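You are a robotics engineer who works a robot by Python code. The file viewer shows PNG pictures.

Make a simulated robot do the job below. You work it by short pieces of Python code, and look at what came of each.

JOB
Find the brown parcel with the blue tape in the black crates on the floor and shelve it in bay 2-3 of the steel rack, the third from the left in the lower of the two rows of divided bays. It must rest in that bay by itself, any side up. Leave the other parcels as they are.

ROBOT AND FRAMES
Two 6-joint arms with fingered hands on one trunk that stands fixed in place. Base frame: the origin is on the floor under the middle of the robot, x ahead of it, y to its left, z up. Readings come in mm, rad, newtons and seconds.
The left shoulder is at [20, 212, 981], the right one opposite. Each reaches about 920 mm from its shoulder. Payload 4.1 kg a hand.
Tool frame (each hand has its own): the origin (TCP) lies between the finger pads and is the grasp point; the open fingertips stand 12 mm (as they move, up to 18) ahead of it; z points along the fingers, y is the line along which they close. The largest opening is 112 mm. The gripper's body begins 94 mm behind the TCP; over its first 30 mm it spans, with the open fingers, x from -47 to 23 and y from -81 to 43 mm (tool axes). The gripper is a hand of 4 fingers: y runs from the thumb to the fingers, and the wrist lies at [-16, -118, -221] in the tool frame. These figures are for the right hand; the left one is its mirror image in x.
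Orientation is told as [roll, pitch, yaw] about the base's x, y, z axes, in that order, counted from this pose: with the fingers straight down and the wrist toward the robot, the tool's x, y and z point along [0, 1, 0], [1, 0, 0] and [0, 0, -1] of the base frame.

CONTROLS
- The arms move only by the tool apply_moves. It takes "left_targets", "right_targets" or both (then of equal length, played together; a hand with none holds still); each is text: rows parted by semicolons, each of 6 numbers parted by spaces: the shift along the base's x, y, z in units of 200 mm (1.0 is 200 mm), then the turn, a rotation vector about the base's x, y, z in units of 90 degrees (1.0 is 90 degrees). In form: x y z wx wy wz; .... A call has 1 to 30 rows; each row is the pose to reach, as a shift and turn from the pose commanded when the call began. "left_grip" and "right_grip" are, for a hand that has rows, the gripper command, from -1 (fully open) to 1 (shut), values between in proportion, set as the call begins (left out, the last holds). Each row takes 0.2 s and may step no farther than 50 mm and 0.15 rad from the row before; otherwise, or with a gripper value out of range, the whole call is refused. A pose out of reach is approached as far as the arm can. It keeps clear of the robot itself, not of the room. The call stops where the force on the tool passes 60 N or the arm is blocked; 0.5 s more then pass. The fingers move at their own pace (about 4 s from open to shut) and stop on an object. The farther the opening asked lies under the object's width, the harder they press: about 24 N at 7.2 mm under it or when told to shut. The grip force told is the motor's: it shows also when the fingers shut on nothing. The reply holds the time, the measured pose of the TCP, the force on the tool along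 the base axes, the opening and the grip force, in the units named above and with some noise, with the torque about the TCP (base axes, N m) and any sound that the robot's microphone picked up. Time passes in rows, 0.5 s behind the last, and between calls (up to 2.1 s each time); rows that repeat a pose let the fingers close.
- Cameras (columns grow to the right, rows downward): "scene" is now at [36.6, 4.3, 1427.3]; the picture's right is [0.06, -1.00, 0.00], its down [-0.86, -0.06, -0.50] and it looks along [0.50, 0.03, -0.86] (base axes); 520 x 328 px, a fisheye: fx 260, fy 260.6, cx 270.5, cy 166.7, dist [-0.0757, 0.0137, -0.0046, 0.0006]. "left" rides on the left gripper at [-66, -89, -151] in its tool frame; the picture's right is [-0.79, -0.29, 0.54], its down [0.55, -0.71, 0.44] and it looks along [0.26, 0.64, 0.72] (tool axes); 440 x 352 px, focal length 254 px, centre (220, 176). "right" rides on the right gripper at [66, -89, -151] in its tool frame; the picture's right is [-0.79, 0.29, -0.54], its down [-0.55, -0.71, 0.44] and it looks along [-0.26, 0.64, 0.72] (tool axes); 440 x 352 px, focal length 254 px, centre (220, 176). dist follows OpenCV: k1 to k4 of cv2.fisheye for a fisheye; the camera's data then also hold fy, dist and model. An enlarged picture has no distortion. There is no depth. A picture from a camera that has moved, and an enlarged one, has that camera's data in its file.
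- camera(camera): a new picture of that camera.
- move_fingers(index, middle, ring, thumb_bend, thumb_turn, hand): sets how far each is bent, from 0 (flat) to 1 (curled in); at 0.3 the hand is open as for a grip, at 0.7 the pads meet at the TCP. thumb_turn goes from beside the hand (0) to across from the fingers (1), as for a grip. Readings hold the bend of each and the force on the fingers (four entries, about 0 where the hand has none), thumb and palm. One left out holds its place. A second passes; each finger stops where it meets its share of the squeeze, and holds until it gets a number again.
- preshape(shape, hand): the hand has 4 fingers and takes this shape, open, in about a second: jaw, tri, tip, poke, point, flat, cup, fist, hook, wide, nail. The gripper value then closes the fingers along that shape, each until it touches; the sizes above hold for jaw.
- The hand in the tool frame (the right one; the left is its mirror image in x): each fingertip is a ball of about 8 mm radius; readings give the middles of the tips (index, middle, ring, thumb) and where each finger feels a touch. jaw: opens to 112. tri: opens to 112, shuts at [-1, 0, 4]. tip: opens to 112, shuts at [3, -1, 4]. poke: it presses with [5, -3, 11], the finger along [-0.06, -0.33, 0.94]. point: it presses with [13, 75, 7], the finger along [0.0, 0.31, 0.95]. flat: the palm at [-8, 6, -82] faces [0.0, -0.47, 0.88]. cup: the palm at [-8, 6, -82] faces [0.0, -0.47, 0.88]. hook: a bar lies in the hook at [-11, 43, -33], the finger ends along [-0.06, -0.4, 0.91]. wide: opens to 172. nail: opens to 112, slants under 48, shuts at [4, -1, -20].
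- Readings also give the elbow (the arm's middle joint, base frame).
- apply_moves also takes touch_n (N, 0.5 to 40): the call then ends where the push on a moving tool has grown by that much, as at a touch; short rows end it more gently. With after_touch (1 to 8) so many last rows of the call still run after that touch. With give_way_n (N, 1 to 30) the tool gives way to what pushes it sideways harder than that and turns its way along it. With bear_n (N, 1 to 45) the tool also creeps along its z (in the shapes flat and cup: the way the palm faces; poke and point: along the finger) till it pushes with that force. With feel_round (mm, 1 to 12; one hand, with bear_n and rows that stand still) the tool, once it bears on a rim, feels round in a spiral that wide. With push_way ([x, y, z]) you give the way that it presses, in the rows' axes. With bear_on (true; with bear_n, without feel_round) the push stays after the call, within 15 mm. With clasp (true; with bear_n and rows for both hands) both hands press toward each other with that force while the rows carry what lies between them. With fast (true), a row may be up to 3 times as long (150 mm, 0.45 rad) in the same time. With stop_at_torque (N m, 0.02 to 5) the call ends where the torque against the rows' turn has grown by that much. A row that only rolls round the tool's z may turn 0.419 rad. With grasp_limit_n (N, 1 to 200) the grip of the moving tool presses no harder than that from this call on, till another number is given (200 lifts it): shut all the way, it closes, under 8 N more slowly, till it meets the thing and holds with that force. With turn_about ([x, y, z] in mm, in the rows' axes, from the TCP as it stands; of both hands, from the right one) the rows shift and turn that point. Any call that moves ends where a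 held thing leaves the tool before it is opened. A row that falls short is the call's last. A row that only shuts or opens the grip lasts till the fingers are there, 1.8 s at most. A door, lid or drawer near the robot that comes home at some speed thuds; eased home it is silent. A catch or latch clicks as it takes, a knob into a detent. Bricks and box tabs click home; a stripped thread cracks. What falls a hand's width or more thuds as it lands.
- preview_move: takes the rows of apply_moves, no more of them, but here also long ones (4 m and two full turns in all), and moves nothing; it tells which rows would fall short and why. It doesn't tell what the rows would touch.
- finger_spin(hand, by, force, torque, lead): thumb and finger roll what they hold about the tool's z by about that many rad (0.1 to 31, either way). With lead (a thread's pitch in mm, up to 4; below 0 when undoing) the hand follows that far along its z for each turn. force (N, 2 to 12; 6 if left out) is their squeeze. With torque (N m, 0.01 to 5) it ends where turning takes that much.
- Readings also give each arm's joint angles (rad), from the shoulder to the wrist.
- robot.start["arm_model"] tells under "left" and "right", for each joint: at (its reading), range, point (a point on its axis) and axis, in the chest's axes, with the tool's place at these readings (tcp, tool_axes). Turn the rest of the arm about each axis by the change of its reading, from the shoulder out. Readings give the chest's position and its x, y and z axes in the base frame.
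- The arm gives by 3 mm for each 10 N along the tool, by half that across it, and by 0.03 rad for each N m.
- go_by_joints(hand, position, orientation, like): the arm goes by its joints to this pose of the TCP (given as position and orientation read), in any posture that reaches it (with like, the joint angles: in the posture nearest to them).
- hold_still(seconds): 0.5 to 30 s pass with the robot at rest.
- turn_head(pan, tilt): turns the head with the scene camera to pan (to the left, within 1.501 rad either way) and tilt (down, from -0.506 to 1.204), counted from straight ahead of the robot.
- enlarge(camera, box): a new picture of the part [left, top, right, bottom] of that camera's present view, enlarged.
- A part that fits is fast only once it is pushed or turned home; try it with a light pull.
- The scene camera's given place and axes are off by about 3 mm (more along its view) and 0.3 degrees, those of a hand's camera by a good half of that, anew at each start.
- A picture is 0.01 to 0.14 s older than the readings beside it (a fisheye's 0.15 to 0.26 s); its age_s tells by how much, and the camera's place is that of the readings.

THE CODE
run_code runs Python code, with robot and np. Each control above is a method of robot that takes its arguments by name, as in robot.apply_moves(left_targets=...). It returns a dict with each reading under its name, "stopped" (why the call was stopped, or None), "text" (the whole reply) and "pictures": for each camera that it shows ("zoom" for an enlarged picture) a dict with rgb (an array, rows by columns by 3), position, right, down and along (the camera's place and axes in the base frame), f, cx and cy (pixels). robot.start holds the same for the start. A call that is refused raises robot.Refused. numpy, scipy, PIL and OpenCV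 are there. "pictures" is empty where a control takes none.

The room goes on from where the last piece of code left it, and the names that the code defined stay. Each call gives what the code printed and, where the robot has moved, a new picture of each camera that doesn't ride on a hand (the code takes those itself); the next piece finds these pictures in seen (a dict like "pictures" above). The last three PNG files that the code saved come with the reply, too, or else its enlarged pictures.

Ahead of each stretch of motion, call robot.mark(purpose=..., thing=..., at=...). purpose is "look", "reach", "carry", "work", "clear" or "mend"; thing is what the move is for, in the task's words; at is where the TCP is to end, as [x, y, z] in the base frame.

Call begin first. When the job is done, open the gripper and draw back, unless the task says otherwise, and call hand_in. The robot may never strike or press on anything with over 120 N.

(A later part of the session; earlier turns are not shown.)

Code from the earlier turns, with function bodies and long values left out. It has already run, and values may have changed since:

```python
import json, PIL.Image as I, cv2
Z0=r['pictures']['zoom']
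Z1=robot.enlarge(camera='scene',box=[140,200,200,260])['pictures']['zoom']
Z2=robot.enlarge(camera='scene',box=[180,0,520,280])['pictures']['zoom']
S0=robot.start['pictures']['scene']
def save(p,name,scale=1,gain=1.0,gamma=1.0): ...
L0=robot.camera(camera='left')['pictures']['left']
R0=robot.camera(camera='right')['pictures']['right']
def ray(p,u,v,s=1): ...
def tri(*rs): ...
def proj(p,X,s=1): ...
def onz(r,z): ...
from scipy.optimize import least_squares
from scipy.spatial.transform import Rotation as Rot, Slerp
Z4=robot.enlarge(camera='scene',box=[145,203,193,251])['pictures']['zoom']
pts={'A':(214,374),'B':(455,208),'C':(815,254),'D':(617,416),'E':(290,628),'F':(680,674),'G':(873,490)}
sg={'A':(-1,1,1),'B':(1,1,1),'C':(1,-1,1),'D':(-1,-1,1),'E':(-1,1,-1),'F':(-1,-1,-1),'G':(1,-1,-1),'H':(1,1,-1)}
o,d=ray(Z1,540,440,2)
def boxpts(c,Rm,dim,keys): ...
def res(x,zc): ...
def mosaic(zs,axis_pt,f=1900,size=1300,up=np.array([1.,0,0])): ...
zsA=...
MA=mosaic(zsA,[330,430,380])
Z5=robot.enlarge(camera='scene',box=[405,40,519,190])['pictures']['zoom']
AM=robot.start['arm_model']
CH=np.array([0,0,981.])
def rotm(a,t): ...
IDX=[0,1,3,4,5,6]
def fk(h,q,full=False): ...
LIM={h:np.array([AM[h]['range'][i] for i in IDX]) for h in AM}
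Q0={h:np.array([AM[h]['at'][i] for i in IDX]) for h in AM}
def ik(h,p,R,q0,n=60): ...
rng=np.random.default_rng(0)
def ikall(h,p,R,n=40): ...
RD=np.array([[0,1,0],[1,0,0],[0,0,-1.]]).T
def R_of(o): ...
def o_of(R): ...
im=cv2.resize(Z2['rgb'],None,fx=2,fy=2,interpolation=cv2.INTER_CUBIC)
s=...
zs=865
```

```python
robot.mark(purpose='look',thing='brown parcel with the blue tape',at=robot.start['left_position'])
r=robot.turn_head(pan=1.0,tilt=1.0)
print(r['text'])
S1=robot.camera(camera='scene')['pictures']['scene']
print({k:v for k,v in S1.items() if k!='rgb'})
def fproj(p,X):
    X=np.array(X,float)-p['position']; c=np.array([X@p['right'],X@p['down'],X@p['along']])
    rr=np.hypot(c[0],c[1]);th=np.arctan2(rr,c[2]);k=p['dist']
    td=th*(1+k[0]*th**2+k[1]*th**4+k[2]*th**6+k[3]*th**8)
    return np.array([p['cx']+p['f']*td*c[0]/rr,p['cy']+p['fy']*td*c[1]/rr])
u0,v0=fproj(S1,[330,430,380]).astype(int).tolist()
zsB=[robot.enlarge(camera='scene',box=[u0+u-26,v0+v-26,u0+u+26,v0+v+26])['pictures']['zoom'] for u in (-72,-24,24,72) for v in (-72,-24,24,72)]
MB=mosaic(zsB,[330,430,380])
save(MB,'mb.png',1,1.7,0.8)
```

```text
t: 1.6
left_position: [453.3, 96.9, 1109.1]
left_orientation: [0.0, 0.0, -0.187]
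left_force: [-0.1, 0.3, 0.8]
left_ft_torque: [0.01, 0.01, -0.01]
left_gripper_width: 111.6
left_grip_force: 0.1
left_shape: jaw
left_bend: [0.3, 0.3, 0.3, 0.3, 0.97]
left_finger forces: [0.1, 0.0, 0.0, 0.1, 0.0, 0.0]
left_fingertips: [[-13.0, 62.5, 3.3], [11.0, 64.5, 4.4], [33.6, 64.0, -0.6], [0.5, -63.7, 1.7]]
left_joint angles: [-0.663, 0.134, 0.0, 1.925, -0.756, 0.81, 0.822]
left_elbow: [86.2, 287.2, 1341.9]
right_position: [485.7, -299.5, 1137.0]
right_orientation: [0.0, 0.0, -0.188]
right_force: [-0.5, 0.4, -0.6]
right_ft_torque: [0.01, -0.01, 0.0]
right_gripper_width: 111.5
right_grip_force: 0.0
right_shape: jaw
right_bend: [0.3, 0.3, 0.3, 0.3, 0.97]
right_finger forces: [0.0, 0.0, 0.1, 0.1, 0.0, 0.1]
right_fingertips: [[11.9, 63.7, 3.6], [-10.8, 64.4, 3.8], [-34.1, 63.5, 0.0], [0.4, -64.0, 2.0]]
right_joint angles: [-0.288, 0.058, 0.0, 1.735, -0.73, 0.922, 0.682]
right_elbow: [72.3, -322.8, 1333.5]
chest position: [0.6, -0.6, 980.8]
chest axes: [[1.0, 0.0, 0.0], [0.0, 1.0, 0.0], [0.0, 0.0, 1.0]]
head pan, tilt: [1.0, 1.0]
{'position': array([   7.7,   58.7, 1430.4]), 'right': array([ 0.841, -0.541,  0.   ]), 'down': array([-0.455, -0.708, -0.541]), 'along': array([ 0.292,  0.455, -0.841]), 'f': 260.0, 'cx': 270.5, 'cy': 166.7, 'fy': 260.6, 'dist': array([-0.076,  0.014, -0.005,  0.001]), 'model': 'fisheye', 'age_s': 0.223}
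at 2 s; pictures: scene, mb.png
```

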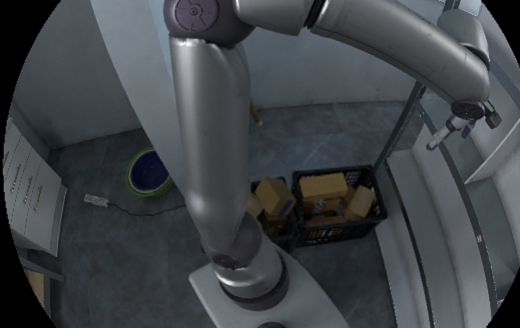

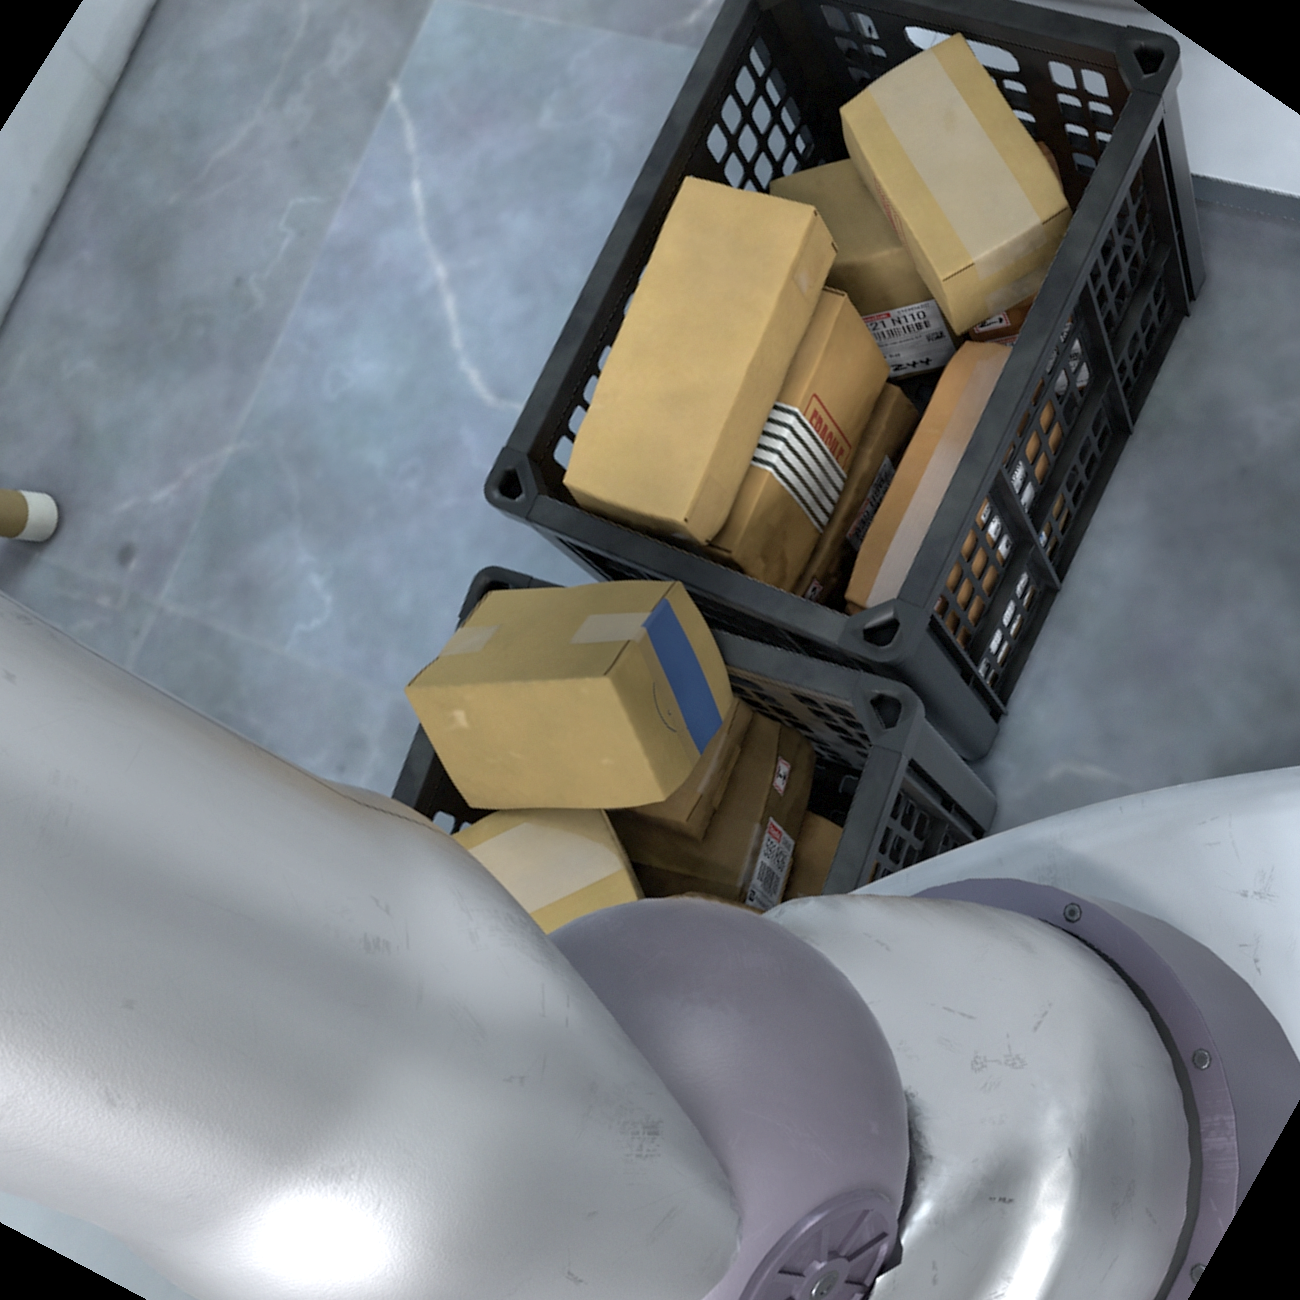

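```python
def gray(p): 
    g=cv2.cvtColor(p['rgb'],cv2.COLOR_RGB2GRAY).astype(np.float32); return np.log(cv2.GaussianBlur(g,(0,0),0.8)+20)
gA,gB=gray(MA),gray(MB)
def match(u,v,z0,w=14,sr=12):
    X=onz(ray(MA,u,v),z0); ub,vb=np.round(proj(MB,X)[0]).astype(int)
    t=gA[v-w:v+w+1,u-w:u+w+1]; s=gB[vb-w-sr:vb+w+sr+1,ub-w-sr:ub+w+sr+1]
    c=cv2.matchTemplate(s,t,cv2.TM_CCOEFF_NORMED); j,i=np.unravel_index(c.argmax(),c.shape)
    sp=lambda a,b,c_:0.5*(a-c_)/(a-2*b+c_)
    if not(0<i<2*sr and 0<j<2*sr): return ub,vb,0
    return ub+i-sr+sp(*c[j,i-1:i+2]),vb+j-sr+sp(*c[j-1:j+2,i]),c.max()
fl=[(425,80),(335,200),(168,548),(355,595),(270,440),(505,375),(1105,765),(298,285),(165,590)]
FM=[(u,v,*match(u,v,0,20)) for u,v in fl]
print(np.array(FM))
def rotcam(p,w):
    Rr=Rot.from_rotvec(w).as_matrix();q=dict(p)
    for k in('right','down','along'):q[k]=Rr@p[k]
    return q
s=least_squares(lambda w:np.concatenate([proj(rotcam(MB,w),onz(ray(MA,m[0],m[1]),0))[0]-m[2:4] for m in FM if m[4]>0.7]),[0,0,0],loss='soft_l1')
print(s.x,s.fun);MB2=rotcam(MB,s.x)
PP=dict(A=(419,692,420),B=(506,593,360),C=(686,586,400),D=(610,683,450),E=(486,808,360),F=(671,804,390),spot=(470,722,400),smile=(672,718,400),blue1=(672,605,420),blue2=(648,633,430),blue3=(712,754,360),tape1=(580,647,430),tape1b=(595,620,420),tape2=(508,631,400),
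 rim1=(523,485,345),rim2=(885,635,345),rim3=(893,712,345),rim4=(1158,47,345),rim5=(503,574,345),n1=(545,825,320),n2=(512,814,320),n3=(618,815,320),n4=(636,868,320),u1=(715,835,250),u2=(748,700,250),lab=(795,828,200),lab2=(799,770,200),big=(694,523,400),big2=(577,485,380),big3=(697,178,400),big4=(822,207,400))
W={}
for n,(u,v,z) in PP.items():
    m=match(u,v,z,10); X,e=tri(ray(MA,u,v),ray(MB2,m[0],m[1])); W[n]=X; print(n,X.round(0),e,round(m[2],2))
```

```text
[[ 425.      80.     393.791   90.797    0.997]
 [ 335.     200.     300.574  208.633    0.971]
 [ 168.     548.     125.08   555.614    0.993]
 [ 355.     595.     318.841  603.311    0.98 ]
 [ 270.     440.     231.34   448.063    0.987]
 [ 505.     375.     474.022  384.18     0.993]
 [1105.     765.    1078.071  774.252    0.98 ]
 [ 298.     285.     262.173  293.033    0.98 ]
 [ 165.     590.     121.727  597.941    0.97 ]]
[-0.003  0.003 -0.002] [-0.393 -0.101 -0.09  -0.205 -0.043 -0.046 -0.175  0.412  0.474 -0.522
 -0.15   0.341  2.112  0.517 -0.341 -0.351 -0.188  0.018]
A [309. 573. 412.] [0.2, 0.2] 0.98
B [395. 557. 325.] [0.1, 0.1] 0.99
C [370. 409. 371.] [1.6, 1.6] 0.88
D [296. 430. 441.] [0.2, 0.2] 0.99
E [248. 564. 334.] [0.1, 0.1] 0.99
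F [235. 419. 373.] [0.1, 0.1] 0.99
spot [291. 545. 396.] [0.1, 0.1] 0.99
smile [285. 414. 384.] [0.1, 0.1] 0.93
blue1 [355. 412. 389.] [0.1, 0.1] 0.99
blue2 [332. 418. 412.] [0.1, 0.1] 1.0
blue3 [270. 404. 343.] [0.3, 0.3] 0.98
tape1 [328. 463. 411.] [0.1, 0.1] 0.98
tape1b [346. 457. 402.] [0.2, 0.2] 0.99
tape2 [355. 532. 371.] [0.1, 0.1] 0.97
rim1 [473. 549. 319.] [0.1, 0.1] 0.98
rim2 [339. 296. 327.] [0.2, 0.2] 0.99
rim3 [289. 291. 334.] [0.6, 0.6] 0.81
rim4 [707. 109. 319.] [0.3, 0.3] 0.95
rim5 [410. 560. 323.] [0.1, 0.1] 1.0
n1 [237. 530. 317.] [0.3, 0.3] 1.0
n2 [245. 551. 323.] [0.3, 0.3] 0.98
n3 [245. 488. 295.] [0.9, 0.9] 0.98
n4 [194. 447. 355.] [5.5, 5.5] 0.94
u1 [237. 441. 237.] [0.0, 0.0] 0.94
u2 [309. 392. 306.] [1.7, 1.7] 0.87
lab [249. 404. 177.] [0.1, 0.1] 0.92
lab2 [285. 394. 198.] [0.2, 0.2] 0.95
big [419. 412. 350.] [0.1, 0.1] 0.99
big2 [456. 495. 348.] [0.0, 0.0] 0.99
big3 [669. 413. 337.] [0.0, 0.0] 0.93
big4 [623. 322. 350.] [0.1, 0.1] 0.99
at 2 s; pictures: none, as the robot has not moved
```

```python
def resW(x):
    Rm=Rot.from_rotvec(x[3:6]).as_matrix()
    a=(proj(Z1,boxpts(x[:3],Rm,x[6:9],pts.keys()),2)-np.array(list(pts.values()))).ravel()*0.35
    b=(boxpts(x[:3],Rm,x[6:9],'ADEFC')-np.array([W[k] for k in 'ADEFC'])).ravel()*0.5
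    return np.r_[a,b]
s=least_squares(resW,[305,475,360,-0.2,0.7,-0.19,100,150,92]);print(s.x,s.fun.round(1))
BC=s.x[:3];BR=Rot.from_rotvec(s.x[3:6]).as_matrix();BD=s.x[6:9];print(BR)
def Rzy(z,y):
    z=np.array(z,float);z/=np.linalg.norm(z);y=np.array(y,float);y=y-z*(y@z);y/=np.linalg.norm(y);return np.array([np.cross(y,z),y,z]).T
def ginbox(th,sy,off): 
    t=np.radians(th);return np.array([off[0],off[1],0.]),Rzy([np.cos(t),np.sin(t),0],[0,0,sy])
print(Q0)
for sy in(1,-1):
  for th in(0,30,60):
    p,R=ginbox(th,sy,(-15,-25));p=BC+BR@p;R=BR@R
    print('L',sy,th,p.round(0),o_of(R))
    for q in ikall('left',p,R,25):
        T,Rt,P,A=fk('left',q,True);print('   ',q.round(2),'elbow',P[2].round(0),'wr',P[4].round(0))
NR=np.array([0.9135,-0.4068,0]);TR=np.array([-0.4068,-0.9135,0]);D23=np.array([523,-423,865.])
for sy in(1,-1):
  for pit in(15,35):
    z=NR*np.cos(np.radians(pit))-np.array([0,0,1])*np.sin(np.radians(pit))
    R=Rzy(z,TR*sy);p=D23+TR*205+NR*70+[0,0,98]
    print('R',sy,pit,p.round(0),o_of(R))
    for q in ikall('right',p,R,25):
        T,Rt,P,A=fk('right',q,True);print('   ',q.round(2),'elbow',P[2].round(0),'wr',P[4].round(0))
```

```text
[310.674 485.731 356.322  -0.188   0.707  -0.177 105.047 148.664  93.928] [ 2.6  0.2 -1.7  1.8  2.  -2.7  0.3  0.6 -0.4 -0.6 -1.2  1.6 -1.3 -0.2
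  0.1  1.  -2.5 -0.2  0.2 -0.  -0.   0.1  1.6 -0.7  0.5 -0.6  1.9 -0.8
  2.4]
[[ 0.747  0.097  0.658]
 [-0.224  0.968  0.111]
 [-0.626 -0.23   0.745]]
{'left': array([-0.662,  0.134,  1.925, -0.757,  0.81 ,  0.822]), 'right': array([-0.288,  0.057,  1.735, -0.729,  0.921,  0.683])}
L 1 0 [297. 465. 371.] [-0.352 -0.841  0.167]
    [ 1.49  2.01  0.43  1.51  1.51 -2.56] elbow [ 46. 447. 691.] wr [ 56. 517. 418.]
    [ 1.5   1.93  1.04 -1.6  -1.49  0.05] elbow [ 43. 471. 712.] wr [ 56. 517. 418.]
L 1 30 [297. 465. 371.] [ 0.172 -0.841  0.167]
    [ 1.38  1.91  1.45 -1.09 -1.7  -0.64] elbow [ 84. 471. 719.] wr [ 61. 403. 431.]
    [1.52 1.95 0.98 1.93 1.53 2.89] elbow [ 37. 464. 706.] wr [ 61. 403. 431.]
L 1 60 [297. 465. 371.] [ 0.695 -0.841  0.167]
L -1 0 [297. 465. 371.] [ 0.352  0.841 -2.975]
    [1.05 1.43 1.41 0.81 0.18 1.2 ] elbow [207. 521. 886.] wr [208. 512. 602.]
    [ 1.03  1.4   1.73 -0.62 -0.21  2.63] elbow [212. 521. 896.] wr [208. 512. 602.]
L -1 30 [297. 465. 371.] [-0.172  0.841 -2.975]
    [ 0.82  1.5   1.73  0.38 -0.62  2.2 ] elbow [276. 465. 878.] wr [226. 398. 603.]
L -1 60 [297. 465. 371.] [-0.695  0.841 -2.975]
    [ 0.62  1.68  1.47  0.99 -0.89  2.2 ] elbow [318. 385. 836.] wr [283. 306. 566.]
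    [ 0.87  1.66  1.81 -2.53  1.15 -0.71] elbow [258. 451. 821.] wr [283. 306. 566.]
R 1 15 [ 504. -639.  963.] [ 1.309  0.    -1.99 ]
    [ 0.44  0.48  1.92  0.74 -1.1   0.77] elbow [ 206. -402. 1245.] wr [ 352. -442. 1004.]
    [ 0.71  0.46  2.17 -2.73  1.21 -2.09] elbow [ 171. -442. 1234.] wr [ 352. -442. 1004.]
R 1 35 [ 504. -639.  963.] [ 0.96 -0.   -1.99]
    [ 0.45  0.39  1.7   1.25 -0.8   0.05] elbow [ 176. -396. 1266.] wr [ 377. -453. 1076.]
    [ 0.6   0.35  2.1  -2.33  0.88 -2.59] elbow [ 154. -414. 1266.] wr [ 377. -453. 1076.]
R -1 15 [ 504. -639.  963.] [-1.309  0.     1.152]
    [1.   0.5  1.36 1.4  1.11 2.76] elbow [ 132. -484. 1212.] wr [ 264. -661. 1036.]
    [ 1.02  0.45  1.84 -1.53 -1.1  -0.87] elbow [ 122. -478. 1223.] wr [ 264. -661. 1036.]
R -1 35 [ 504. -639.  963.] [-0.96   0.     1.152]
    [ 1.    0.44  1.62 -1.94 -0.97 -0.24] elbow [ 122. -473. 1229.] wr [ 299. -677. 1103.]
    [ 0.88  0.48  1.18  0.98  1.06 -2.9 ] elbow [ 149. -467. 1222.] wr [ 299. -677. 1104.]
at 2 s; pictures: none, as the robot has not moved
```

```python
from scipy.optimize import minimize
import time
def spheres(h,q):
    T,Rt,P,A=fk(h,q,True); m=1 if h=='right' else -1
    fe=P[3]+A[3]*((P[4]-P[3])@A[3])
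    S=[]
    for t in(0.35,0.55,0.78,1):S.append((*(P[1]+(P[2]-P[1])*t),65))
    for t in(0,.33,.66,1):S.append((*(P[3]+(fe-P[3])*t),48))
    S.append((*P[4],70));S.append((*P[5],45))
    for x,y,z,rr in((-12,-40,-125,48),(-12,10,-100,45),(66,-89,-151,38),(0,-58,-60,22),(0,-64,0,11),(12,62,-40,18),(-36,62,-40,18),(12,64,2,11),(-34,64,0,11)):
        S.append((*(T+Rt@np.array([m*x,y,z])),rr))
    return np.array(S)
def manip(h,q):
    T,Rt,P,A=fk(h,q,True);J=np.vstack([np.cross(A,T-P).T/300,A.T]);return np.linalg.svd(J)[1][-1]*np.sign(np.linalg.det(J))
def clr_rack(S): return ((D23-S[:,:3])@NR-S[:,3]).min()
def clr_body(S):
    S=S[2:];d=np.maximum(np.abs(S[:,:3]-[0,0,430])-[150,220,430],0)
    a=(np.linalg.norm(d,axis=1)-S[:,3]).min()
    b=(np.hypot(S[:,0]+30,S[:,1])-40-S[:,3]).min()
    c=(np.linalg.norm(S[:,:3]-[0,0,1440],axis=1)-100-S[:,3]).min()
    return min(a,b,c)
def clr_arms(S1,S2): return (np.linalg.norm(S1[:,None,:3]-S2[None,:,:3],axis=2)-S1[:,None,3]-S2[None,:,3]).min()
THL=25
pL,RL=ginbox(THL,-1,(-15,-22))
qG,e=ik('left',BC+BR@pL,BR@RL,[0.82,1.5,1.73,0.38,-0.62,2.2]);print(qG,e,manip('left',qG),manip('left',Q0['left']),manip('right',Q0['right']))
qU=qG
for dz in (40,80,120,160,200,240):
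    qU,e=ik('left',BC+BR@pL+[0,0,dz],BR@RL,qU);print(dz,qU,e,manip('left',qU))
qU=qG
for dz in (40,80,120,160):
    qU,e=ik('left',BC+BR@pL-(BR@RL)[:,2]*dz,BR@RL,qU);print('back',dz,qU,e,manip('left',qU))
qU,e=ik('left',BC+BR@pL+[0,0,100],BR@RL,qG)
qP=np.array([0.45,0.42,1.78,1.05,-0.9,0.3])
wj=np.array([1.5,1.5,1.2,0.6,0.7,0.5])
t0=time.time();C=[]
for it in range(60000):
    ql=np.clip(qU+rng.normal(0,1,6)*[0.9,0.5,0.5,1.2,0.8,1.2]+[-0.9,-0.3,0,0,0,-0.3],LIM['left'][:,0]+.25,LIM['left'][:,1]-.25)
    T,Rt=fk('left',ql)
    if not(250<T[0]<560 and -250<T[1]<250 and 650<T[2]<1100) or Rt[1,2]>0:continue
    S=spheres('left',ql)
    if clr_rack(S)<60 or clr_body(S)<40 or abs(manip('left',ql))<0.12:continue
    Rb=Rt@RL.T;pb=T-Rb@pL
    for phi,s_ in((30,-1),(55,1)):
        pr,Rr=ginbox(180+phi,s_,(15,28 if phi<45 else 38))
        qr,e=ik('right',pb+Rb@pr,Rb@Rr,(Q0['right']+qP)/2+rng.normal(0,0.6,6),25)
        if e>2e-3 or (np.abs(qr-LIM['right'].T).min()<0.25):continue
        S2=spheres('right',qr)
        if clr_rack(S2)<50 or clr_body(S2)<40 or abs(manip('right',qr))<0.12:continue
        cost=np.linalg.norm((ql-qU)*wj)+np.linalg.norm((qr-Q0['right'])*wj)+np.linalg.norm((qr-qP)*wj)
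        C.append((cost,phi,ql,qr,pb,Rb))
    if time.time()-t0>50:break
C.sort(key=lambda c:c[0]);print(it,len(C))
for ph in(30,55):
  for c in [c for c in C if c[1]==ph][:7]:
    print(round(c[0],2),c[1],c[2].round(2),c[3].round(2),c[4].round(0),'zL',(c[5]@RL)[:,2].round(2),'ez',c[5][:,2].round(2),round(manip('left',c[2]),2),round(manip('right',c[3]),2))
print(manip('right',qP))
```

```text
[ 0.859  1.475  1.727  0.286 -0.54   2.194] 2.8056562791765285e-05 0.2500342513996304 -0.2729257822413922 0.28266332169620684
40 [ 0.835  1.375  1.862  0.292 -0.572  2.216] 6.184906240982869e-05 0.26170035651551504
80 [ 0.809  1.274  1.981  0.305 -0.589  2.23 ] 6.094456368619883e-05 0.26324885365760803
120 [ 0.783  1.171  2.086  0.326 -0.59   2.236] 7.419376862280355e-05 0.2552409827787465
160 [ 0.755  1.064  2.177  0.358 -0.573  2.231] 1.4627070619665377e-06 0.2375850987453224
200 [ 0.727  0.951  2.251  0.405 -0.536  2.208] 3.115072318132569e-06 0.2097708051134453
240 [ 0.701  0.831  2.305  0.481 -0.477  2.151] 9.255443573480718e-06 0.17060414421798178
back 40 [ 0.887  1.419  1.902  0.22  -0.655  2.24 ] 7.496969119688713e-07 0.3138677168659018
back 80 [ 0.922  1.37   2.06   0.17  -0.763  2.261] 5.781856615665451e-05 0.3603739044108005
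back 120 [ 0.965  1.327  2.206  0.129 -0.868  2.262] 3.590245810658356e-05 0.3836452265061677
back 160 [ 1.017  1.289  2.343  0.09  -0.969  2.248] 3.129189035186153e-05 0.3810762926714944
59999 628
4.07 30 [ 0.05  1.22  2.17 -1.12 -1.31  2.2 ] [-0.14  0.63  1.88  0.33  0.31  0.83] [504. -63. 829.] zL [ 0.01 -0.88  0.48] ez [-0.62  0.37  0.69] 0.39 0.18
4.14 30 [ 0.08  0.79  2.22 -1.29 -1.05  2.37] [-0.24  0.48  1.8   0.57  0.38  0.75] [526. -11. 954.] zL [-0.08 -0.95  0.3 ] ez [-0.71  0.27  0.66] 0.33 0.19
4.21 30 [ 0.02  1.02  2.32 -1.38 -0.93  2.63] [0.   0.58 2.02 0.58 0.48 0.91] [428. -84. 822.] zL [-0.09 -0.95  0.31] ez [-0.21  0.32  0.92] 0.29 0.25
4.24 30 [-0.23  1.13  2.32 -1.06 -1.23  2.31] [0.06 0.32 2.16 0.41 0.37 0.83] [ 416. -161.  866.] zL [-0.14 -0.89  0.43] ez [-0.44  0.44  0.78] 0.37 0.18
4.26 30 [ 0.06  0.95  2.32 -1.49 -0.89  2.75] [-0.04  0.56  2.01  0.55  0.51  1.02] [431. -69. 841.] zL [-0.1  -0.95  0.29] ez [-0.18  0.31  0.93] 0.28 0.26
4.33 30 [-0.18  0.73  2.28 -1.31 -0.94  2.75] [-0.1   0.26  1.89  0.32  0.67  1.17] [ 465. -116.  981.] zL [-0.14 -0.93  0.33] ez [-0.42  0.36  0.84] 0.3 0.3
4.34 30 [-0.36  0.83  2.32 -0.65 -1.56  1.93] [-0.27  0.12  1.82  0.22  0.51  0.62] [ 494. -103. 1085.] zL [-0.05 -0.85  0.53] ez [-0.95  0.2   0.23] 0.44 0.2
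4.94 55 [ 0.13  0.94  2.32 -1.34 -1.55  0.54] [-0.06  0.44  1.97  0.8   0.94  1.98] [442. -25. 925.] zL [-0.07 -0.98 -0.19] ez [-0.68  0.19 -0.71] 0.44 0.38
5.08 55 [ 0.47  1.23  1.95 -1.64 -1.76  0.28] [-0.23  0.81  1.81  0.92  0.64  1.53] [489.  87. 829.] zL [ 0.18 -0.98 -0.08] ez [-0.42 -0.   -0.91] 0.44 0.27
5.13 55 [ 0.47  1.07  2.32 -1.79 -1.7   0.1 ] [-0.25  0.49  2.27  1.29  0.48  1.24] [388.  55. 888.] zL [ 0.06 -1.   -0.08] ez [-0.39  0.05 -0.92] 0.49 0.17
5.19 55 [-0.    1.21  2.3  -1.21 -1.43  0.64] [0.3  0.63 2.07 0.8  1.02 1.9 ] [ 385. -108.  811.] zL [-0.29 -0.93 -0.22] ez [-0.84  0.35 -0.41] 0.41 0.41
5.2 55 [-0.15  0.86  1.93 -1.44 -1.22  0.83] [0.31 0.41 1.99 1.09 1.11 1.51] [ 481. -128.  975.] zL [-0.22 -0.85 -0.47] ez [-0.43  0.52 -0.74] 0.36 0.39
5.21 55 [ 0.37  0.64  2.32 -1.46 -1.5   0.34] [-0.22  0.67  1.71  1.02  0.99  1.52] [482. 106. 976.] zL [ 0.28 -0.89 -0.35] ez [-0.41  0.22 -0.88] 0.44 0.36
5.23 55 [-0.05  1.09  2.32 -1.2  -1.37  0.9 ] [0.22 0.51 2.01 0.76 1.14 2.24] [ 393. -109.  860.] zL [-0.35 -0.92 -0.15] ez [-0.88  0.38 -0.29] 0.4 0.44
-0.2772866356505058
at 2 s; pictures: none, as the robot has not moved
```

```python
Z6=robot.enlarge(camera='scene',box=[60,0,320,260])['pictures']['zoom']
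save(Z6,'z6.png',2,1.2,0.85);print(Z6['f'],Z6['cx'],Z6['cy'])
```

```text
192.6 412.9 412.9
at 2 s; pictures: z6.png
```

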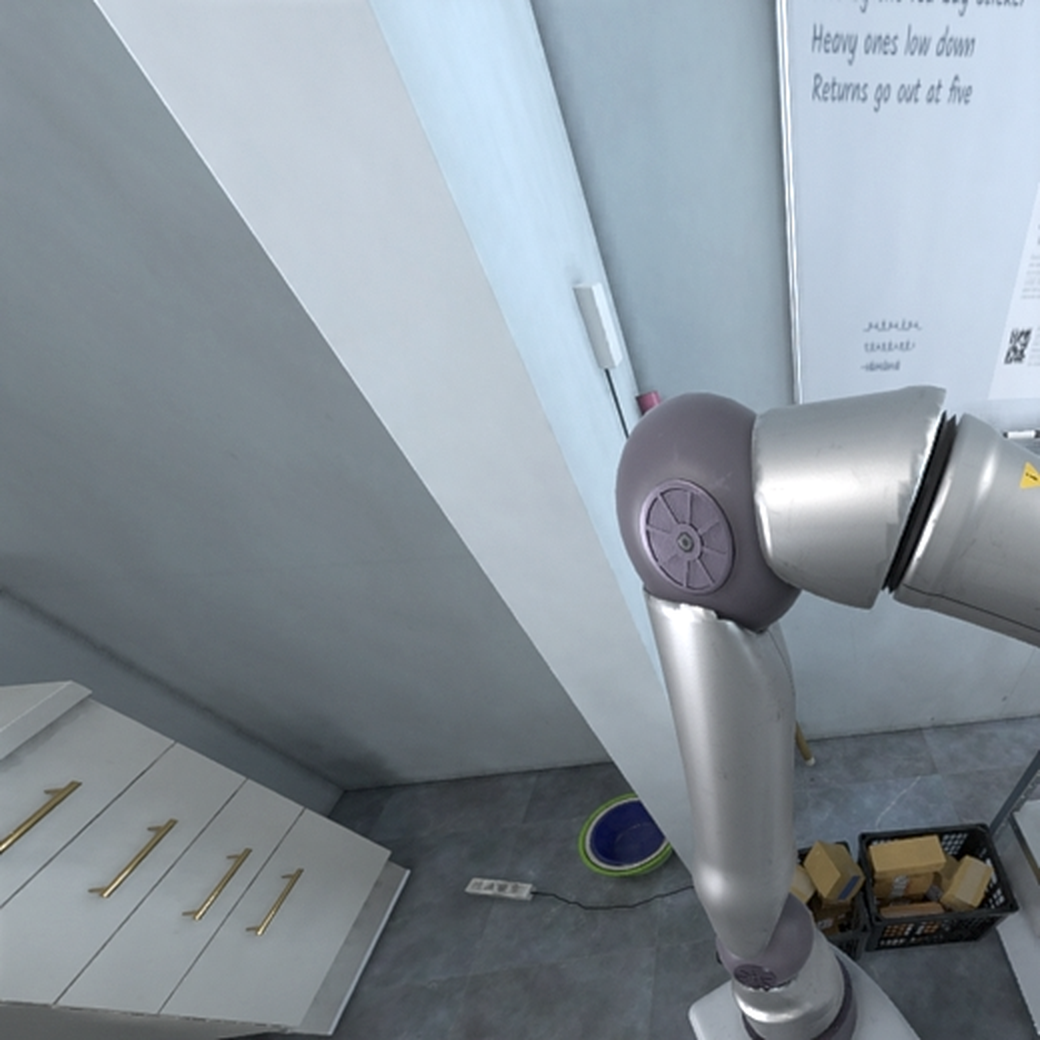

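```python
def az(r): return np.degrees(np.arctan2(r[1][1],r[1][0]))
for n,(p,u,v,s_) in dict(l1=(Z6,95,0,2),l2=(Z6,610,760,2),l3=(Z6,690,872,2),m1=(Z6,370,0,2),m2=(Z6,645,640,2),r1=(Z6,530,0,2),r2=(Z6,637,390,2),L1=(Z2,0,701,2),L2=(Z2,200,688,2),L3=(Z2,268,683,2),S1=(S0,60,662,2.5),S2=(S0,190,707,2.5),R1=(S0,52,372,2.5),R2=(S0,130,447,2.5),R3=(Z2,108,497,2),R4=(Z2,220,546,2)).items():
    rr=ray(p,u,v,s_);print(n,round(az(rr),2),onz(rr,0).round(0))
save(Z2['rgb'][200:380,0:230],'z2c.png',5,1.1,1.3)
```

```text
l1 96.26 [  1486. -13426.      0.]
l2 96.58 [-186. 1737.    0.]
l3 95.99 [-85. 944.   0.]
m1 84.06 [ -1216. -11690.      0.]
m2 83.65 [ 296. 2646.    0.]
r1 75.41 [ -2787. -10680.      0.]
r2 75.45 [2467. 9536.    0.]
L1 97.55 [-288. 2453.    0.]
L2 97.95 [-178. 1543.    0.]
L3 98.13 [-138. 1226.    0.]
S1 97.92 [-260. 2141.    0.]
S2 97.88 [-148. 1342.    0.]
R1 73.87 [ 918. 3052.    0.]
R2 73.87 [ 613. 1999.    0.]
R3 74.73 [ 861. 3023.    0.]
R4 75.41 [ 545. 1958.    0.]
at 2 s; pictures: z2c.png
```

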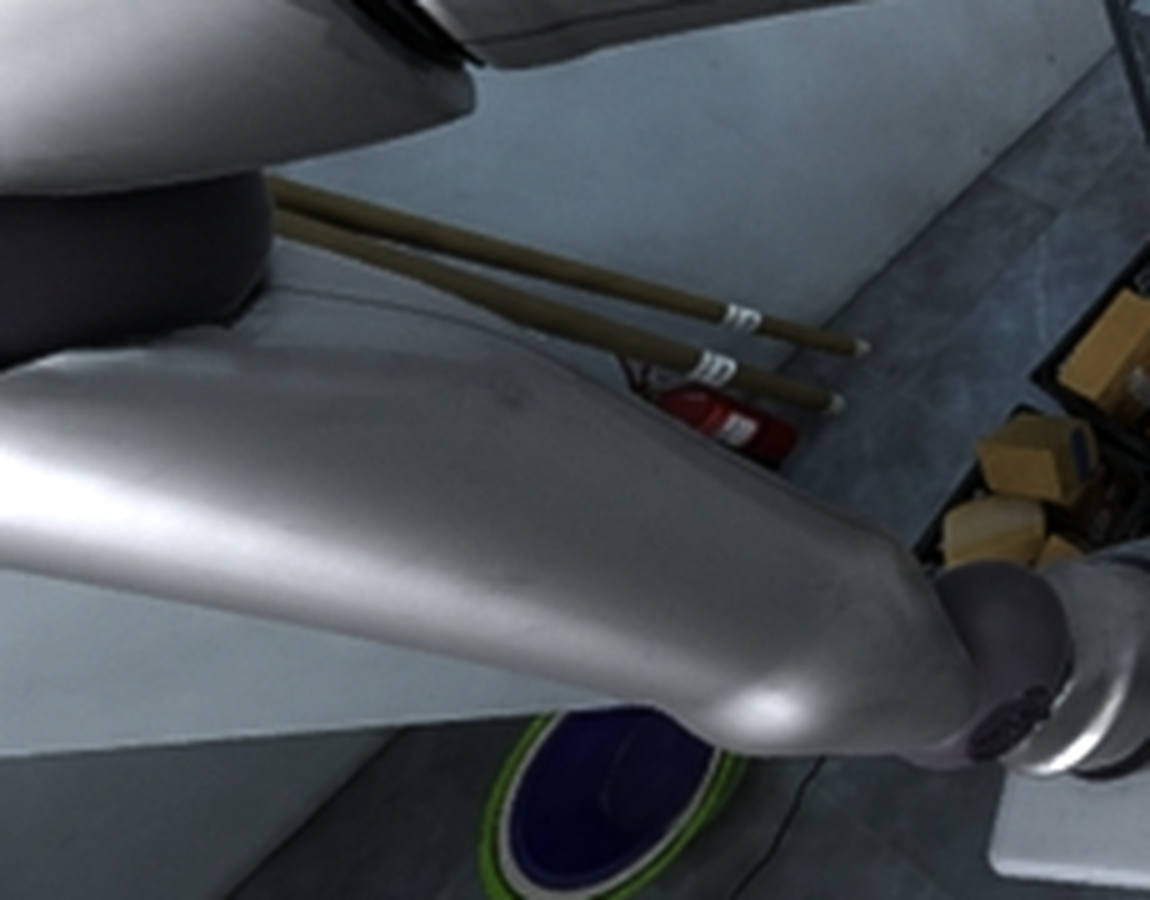

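```python
def handcam(h,T,Rt):
    m=1 if h=='right' else -1
    ref=L0 if h=='left' else R0
    R0_=R_of(robot.start[h+'_orientation']);T0=np.array(robot.start[h+'_position'])
    c={k:Rt@R0_.T@ref[k] for k in('right','down','along')};c['position']=T+Rt@R0_.T@(ref['position']-T0);c.update(f=253.6,cx=220,cy=176);return c
EDG=['AB','BC','CD','DA','EF','FG','GH','HE','AE','BH','CG','DF']
def drawbox(im,cam,c,Rm,dim,s=1,col=(255,0,0)):
    for e_ in EDG:
        a,b=proj(cam,boxpts(c,Rm,dim,e_),s)
        cv2.line(im,tuple(np.round(a).astype(int).tolist()),tuple(np.round(b).astype(int).tolist()),col,1,cv2.LINE_AA)
    for k in sg: cv2.putText(im,k,tuple(proj(cam,boxpts(c,Rm,dim,k),s)[0].astype(int).tolist()),0,0.5,col,1)
    return im
PG=BC+BR@pL;RG=BR@RL
ims=[]
for b,u in((100,100),(130,60),(150,30),(110,50)):
    P1=PG-RG[:,2]*b+[0,0,u]
    q1,e=ik('left',P1,RG,qG);print(b,u,P1,q1,e,manip('left',q1),'lowest',(lambda S:(S[:,2]-S[:,3]).min())(spheres('left',q1)))
    ims.append(drawbox(L0['rgb'].copy(),handcam('left',P1,RG),BC,BR,BD))
save(np.vstack([np.hstack(ims[:2]),np.hstack(ims[2:])]),'sim.png')
P1=PG-RG[:,2]*130+[0,0,60];q1,e=ik('left',P1,RG,qG)
for t in np.linspace(0,1,11):
    q=Q0['left']+(q1-Q0['left'])*t;S=spheres('left',q)
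    print(round(t,1),fk('left',q)[0].round(0),round(clr_rack(S)),round(clr_body(S)),'ymax',round((S[:,1]+S[:,3]).max()),'zmin',round((S[:,2]-S[:,3]).min()))
```

```text
100 100 [225.52  447.138 537.235] [ 0.87   1.094  2.408  0.191 -0.831  2.301] 6.612603590045957e-07 0.3313358201235798 lowest 476.63783032541573
130 60 [203.977 440.944 517.173] [ 0.934  1.169  2.41   0.142 -0.911  2.286] 3.536693860640397e-07 0.35155421186248026 lowest 456.57648279235724
150 30 [189.616 436.815 500.466] [ 0.982  1.225  2.396  0.11  -0.956  2.266] 5.604424488340464e-07 0.36461379576323544 lowest 439.86894736326633
110 50 [218.339 445.074 493.881] [ 0.918  1.215  2.315  0.157 -0.861  2.284] 3.184158745054962e-05 0.359642978503083 lowest 433.28839888547157
0.0 [ 454.   97. 1110.] 194 146 ymax 352 zmin 1042
0.1 [ 478.  100. 1035.] 173 159 ymax 342 zmin 1009
0.2 [496. 113. 962.] 169 183 ymax 343 zmin 922
0.3 [507. 138. 893.] 183 220 ymax 354 zmin 839
0.4 [510. 172. 826.] 209 257 ymax 374 zmin 762
0.5 [503. 217. 762.] 251 225 ymax 403 zmin 691
0.6 [480. 269. 700.] 298 191 ymax 438 zmin 627
0.7 [439. 323. 642.] 344 164 ymax 477 zmin 570
0.8 [378. 375. 589.] 412 139 ymax 516 zmin 521
0.9 [298. 416. 547.] 498 118 ymax 553 zmin 483
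1.0 [204. 441. 517.] 584 98 ymax 585 zmin 457
at 2 s; pictures: sim.png
```

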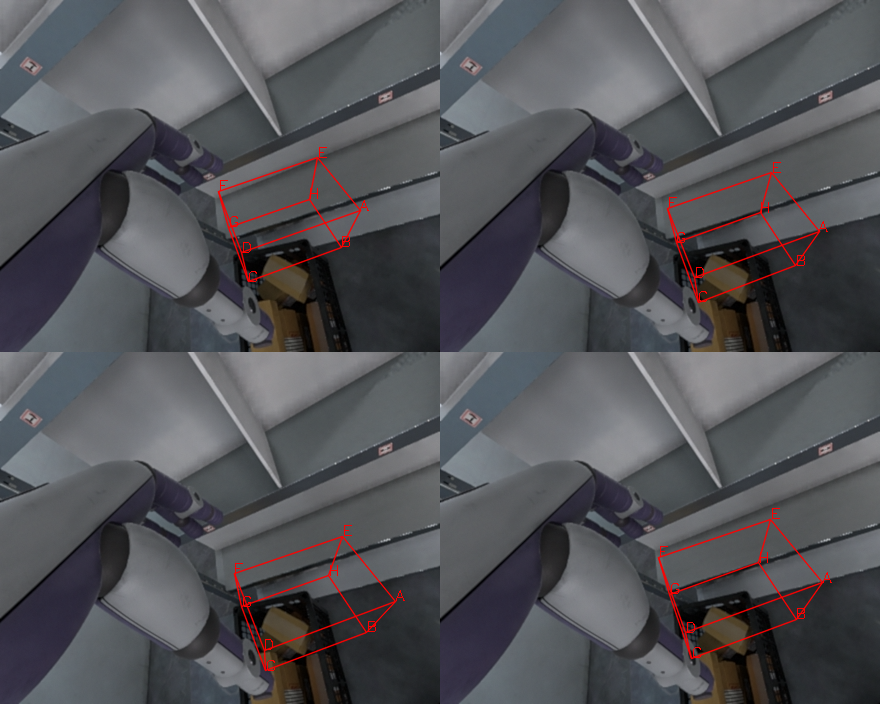

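```python
def q7(q): return [float(q[0]),float(q[1]),0.0]+[float(v) for v in q[2:]]
def q6(r,h): return np.array(r[h+'_joint angles'])[IDX]
def show(r,h):
    print('t',r['t'],'stopped',r['stopped'])
    for k in('position','orientation','force','ft_torque','gripper_width','grip_force','bend','finger forces','fingertips','joint angles'): print(' ',h,k,r.get(h+'_'+k))
    ex=[l for l in r['text'].split('\n') if not l.startswith(('left_','right_','t:','chest','head')) or 'touch' in l]
    if ex:print(ex)
P1=PG-RG[:,2]*100+[0,0,80];q1,e=ik('left',P1,RG,qG);print(P1,q1,o_of(RG))
robot.mark(purpose='reach',thing='brown parcel with the blue tape',at=PG.round(0).tolist())
r=robot.go_by_joints(hand='left',position=P1.tolist(),orientation=o_of(RG).tolist(),like=q7(q1))
show(r,'left')
L1=robot.camera(camera='left')['pictures']['left']
L1z=robot.enlarge(camera='left',box=[160,70,400,310])['pictures']['zoom']
def big(p,s,gain=1.3,gamma=0.85): return cv2.resize((np.clip(p['rgb']/255.*gain,0,1)**gamma*255).astype(np.uint8),None,fx=s,fy=s,interpolation=cv2.INTER_CUBIC)
save(drawbox(big(L1,2.5),L1,BC,BR,BD,2.5),'l1.png');save(big(L1z,2.5),'l1z.png');print(L1z['rgb'].shape,L1z['f'],L1z['cx'],L1z['cy'])
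```

```text
[225.52  447.138 517.235] [ 0.886  1.148  2.359  0.181 -0.837  2.295] [-0.084  0.841 -2.975]
t 5.0 stopped None
  left position [224.9, 447.5, 517.6]
  left orientation [-0.083, 0.841, -2.974]
  left force [0.7, 0.4, -0.1]
  left ft_torque [-0.02, -0.03, 0.0]
  left gripper_width 111.8
  left grip_force 0.0
  left bend [0.3, 0.3, 0.3, 0.3, 0.97]
  left finger forces [0.0, 0.0, 0.0, 0.0, 0.0, 0.1]
  left fingertips [[-13.0, 62.5, 3.3], [11.0, 64.5, 4.4], [33.6, 64.0, -0.6], [0.5, -63.7, 1.7]]
  left joint angles [0.888, 1.148, 0.0, 2.36, 0.176, -0.841, 2.299]
(352, 440, 3) 371.9 132.0 155.5
at 5 s; pictures: scene, l1.png, l1z.png
```

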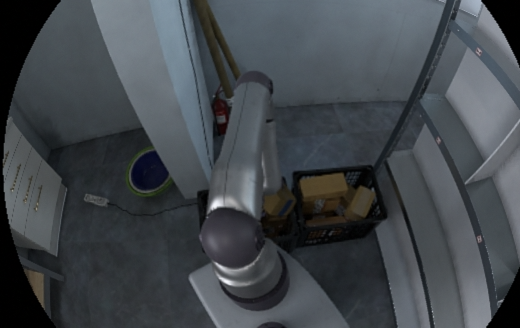

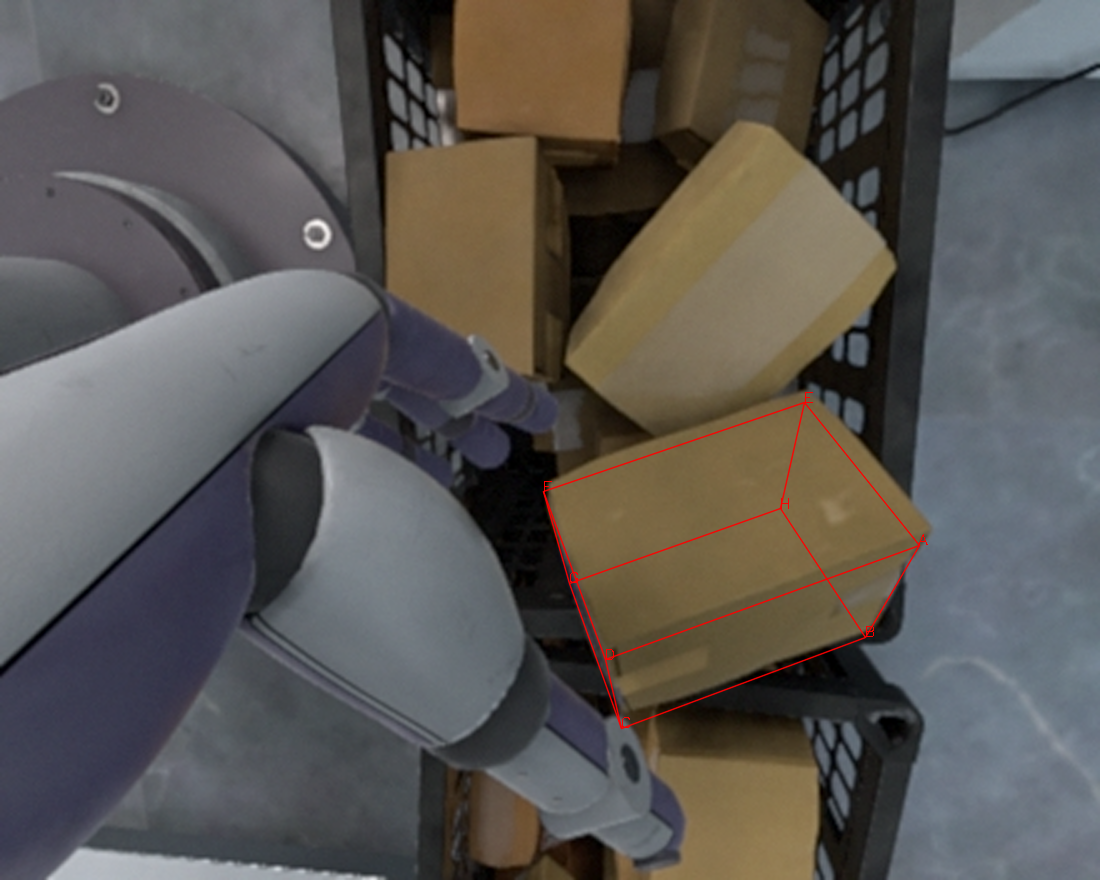

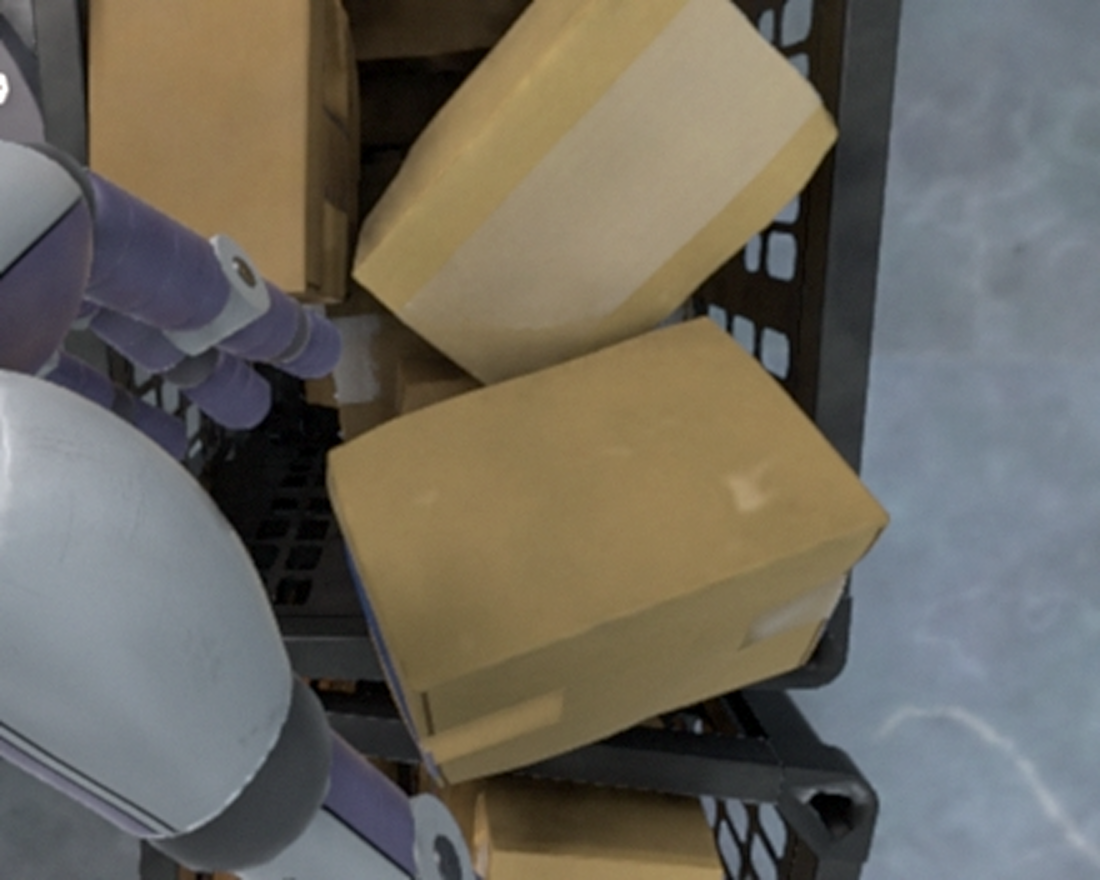

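```python
ptsL={'F':(329,452),'E':(706,318),'A':(888,518),'D':(414,695),'C':(444,785),'B':(803,667)}
ptsA={'A':(417,692),'B':(505,593),'C':(687,585),'D':(610,684),'E':(486,809),'F':(672,805)}
W2={}
for k in ptsL:
    X,e=tri(ray(L1z,*ptsL[k],2.5),ray(MA,*ptsA[k]));W2[k]=X;print(k,X,e,BR.T@(X-BC))
for n,a,b in(('spot',(746,492),(471,724)),('spot2',(426,498),(621,759)),('tape1',(565,692),(579,648)),('tape1b',(561,722),(595,619)),('ntape',(402,312),(635,869)),('ncorner',(353,272),(645,903)),('nfar',(836,135),(399,880)),('nfartape',(818,105),(399,900)),('orange',(303,295),(667,901))):
    X,e=tri(ray(L1z,*a,2.5),ray(MA,*b));W2[n]=X;print(n,X,e,BR.T@(X-BC))
for e_ in('AD','EF','BC','AE','DF','AB','DC'):print(e_,np.linalg.norm(W2[e_[0]]-W2[e_[1]]).round(1))
```

```text
F [234.546 423.073 360.774] [1.7, 1.7] [-45.632 -69.106 -53.697]
E [248.909 571.81  317.91 ] [1.4, 1.4] [-41.343  86.173 -59.708]
A [316.514 589.504 383.599] [0.5, 0.5] [-35.934  94.784  35.662]
D [295.564 432.454 434.744] [1.1, 1.1] [-48.467 -71.091  42.588]
C [373.94  411.816 362.403] [0.6, 0.6] [ 59.986 -66.815  37.953]
B [396.4   559.175 323.524] [0.7, 0.7] [68.136 87.002 40.085]
spot [292.642 551.124 381.697] [0.5, 0.5] [-43.987  55.733  14.291]
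spot2 [261.622 451.25  372.719] [3.2, 3.2] [-39.191 -41.933 -23.867]
tape1 [331.847 471.14  395.309] [0.3, 0.3] [ -5.331 -21.032  41.357]
tape1b [351.991 465.476 381.835] [1.2, 1.2] [ 19.419 -21.458  43.94 ]
ntape [202.166 464.32  320.922] [2.2, 2.2] [ -54.093  -23.155 -100.117]
ncorner [179.323 453.538 330.965] [2.0, 2.0] [ -75.032  -38.128 -108.854]
nfar [202.746 632.1   325.652] [2.6, 2.6] [-94.161 138.281 -77.621]
nfartape [188.51  624.612 338.172] [1.9, 1.9] [-110.958  126.766  -78.486]
orange [178.833 434.17  342.445] [1.5, 1.5] [ -78.252  -59.57  -102.769]
AD 166.5
EF 155.5
BC 154.0
AE 95.9
DF 96.3
AB 104.5
DC 108.6
at 5 s; pictures: none, as the robot has not moved
```

```python
s=least_squares(lambda x:((boxpts(x[:3],Rot.from_rotvec(x[3:6]).as_matrix(),x[6:9],'ABCDEF')-np.array([W2[k] for k in 'ABCDEF']))*np.array([0.4,1,1,1,1,1])[:,None]).ravel(),np.r_[BC,Rot.from_matrix(BR).as_rotvec(),BD])
BC=s.x[:3];BR=Rot.from_rotvec(s.x[3:6]).as_matrix();BD=s.x[6:9];print(BC,BD,BR,s.fun.round(1),sep='\n')
for k in W2:print(k,(BR.T@(W2[k]-BC)).round(1))
def onplane(r,p0,n): o,d=r;return o+d*((p0-o)@n)/(d@n)
for uv in((370,427),(420,405),(485,385),(600,346),(500,663),(600,625),(700,590)):
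    print('edge',(BR.T@(onplane(ray(L1z,*uv,2.5),BC-BR[:,0]*BD[0]/2,BR[:,0])-BC)).round(1))
# neighbour tops
nn=np.cross(W2['ntape']-W2['ncorner']+W2['nfar']-W2['nfartape'],W2['nfartape']-W2['ntape']);nn/=np.linalg.norm(nn)
n3=onplane(ray(MA,616,812),W2['ntape'],nn);n3b=onplane(ray(L1z,485,385,2.5),W2['ntape'],nn);n5=onplane(ray(L1,738,122,2.5),W2['ntape'],nn);print(nn,n3,n3b,n5)
a_=W2['ncorner'];b_=n5-a_;c_=W2['nfar']-n5
NB=np.array([a_+b_*i+c_*j for i in np.linspace(0,1,40) for j in np.linspace(0,1.05,25)])
o1=W2['orange'];o2=onz(ray(L1,537,137,2.5),345);o3=onz(ray(L1,386,153,2.5),345);print(o1,o2,o3)
NO=np.array([o1+(o2-o1)*i+(o3-o2)*j for i in np.linspace(0,1,30) for j in np.linspace(0,1,20)])
def fingers(h,T,Rt,ty=64):
    m=1 if h=='right' else -1;S=[]
    for x,dz in((12,0),(-11,0),(-35,-4)):
        ch=np.array([[x,ty,4+dz],[x,ty+6,-22+dz],[x,ty+1,-40+dz],[x,45,-75]])
        for k,(a,b) in enumerate(zip(ch[:-1],ch[1:])):
            for t in(0,.33,.66):S.append((*(T+Rt@((a+(b-a)*t)*[m,1,1])),9 if k==0 else 12))
    return np.array(S)
def dmin(S,Pn): return (np.linalg.norm(S[:,None,:3]-Pn[None],axis=2)-S[:,3:4]).min()
for th in(15,25,35):
  for off in((-18,-15),(-18,-25),(-18,-35)):
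    p,R=ginbox(th,-1,off);p=BC+BR@p;R=BR@R
    print(th,off,[(round(dmin(fingers('left',p-R[:,2]*b,R),NB)),round(dmin(fingers('left',p-R[:,2]*b,R),NO))) for b in(0,20,40,60)],'corner F in tool',(R.T@(W2['F']-p)).round(0),'D',(R.T@(W2['D']-p)).round(0))
```

```text
[313.324 490.821 341.704]
[108.045 157.072  96.223]
[[ 0.744  0.105  0.66 ]
 [-0.253  0.958  0.132]
 [-0.618 -0.265  0.74 ]]
[-1.3 -1.4  2.5 -2.9 -0.4 -0.5  3.  -3.6  2.3  1.   3.1 -3.2  0.8  1.6
  0.8 -1.4 -0.2 -0.4]
F [-53.3 -78.3 -46.8]
E [-53.7  77.1 -49.4]
A [-48.5  83.8  46.1]
D [-56.  -82.5  49.4]
C [ 52.3 -74.8  44.9]
B [55.8 79.1 50.4]
spot [-55.4  45.   23.9]
spot2 [-47.6 -51.6 -16.4]
tape1 [-14.4 -31.1  49.3]
tape1b [ 10.4 -30.9  51.8]
ntape [-63.1 -31.6 -92.2]
ncorner [ -83.6  -47.  -101.3]
nfar [-108.1  128.   -66.1]
nfartape [-124.5  116.   -67.3]
orange [-86.2 -68.7 -95.7]
edge [-54.  -60.7 -53.2]
edge [-54.  -39.8 -55.4]
edge [-54.  -13.7 -54.5]
edge [-54.   34.1 -54.5]
edge [-54.  -54.6  47.6]
edge [-54.  -21.2  47.5]
edge [-54.   12.6  48.2]
[ 0.535 -0.045  0.843] [246.724 489.037 293.956] [245.497 483.255 294.426] [109.41  567.96  385.359]
[178.833 434.17  342.445] [ 67.82  485.943 345.   ] [ 41.922 411.353 345.   ]
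15 (-18, -15) [(7, 33), (10, 22), (13, 16), (15, 14)] corner F in tool [ 52.  47. -50.] D [ 55. -49. -54.]
15 (-18, -25) [(11, 33), (12, 23), (15, 18), (17, 17)] corner F in tool [ 42.  47. -48.] D [ 46. -49. -52.]
15 (-18, -35) [(15, 32), (14, 22), (17, 16), (19, 15)] corner F in tool [ 33.  47. -45.] D [ 36. -49. -49.]
25 (-18, -15) [(9, 38), (12, 28), (15, 20), (18, 15)] corner F in tool [ 42.  47. -59.] D [ 45. -49. -63.]
25 (-18, -25) [(12, 35), (14, 25), (17, 18), (20, 14)] corner F in tool [ 33.  47. -54.] D [ 36. -49. -59.]
25 (-18, -35) [(17, 34), (17, 24), (19, 18), (24, 16)] corner F in tool [ 24.  47. -50.] D [ 27. -49. -54.]
35 (-18, -15) [(10, 38), (13, 29), (17, 20), (20, 15)] corner F in tool [ 32.  47. -65.] D [ 34. -49. -70.]
35 (-18, -25) [(14, 36), (16, 26), (19, 19), (24, 15)] corner F in tool [ 23.  47. -59.] D [ 25. -49. -64.]
35 (-18, -35) [(20, 32), (21, 22), (23, 16), (29, 15)] corner F in tool [ 15.  47. -54.] D [ 17. -49. -58.]
at 5 s; pictures: none, as the robot has not moved
```

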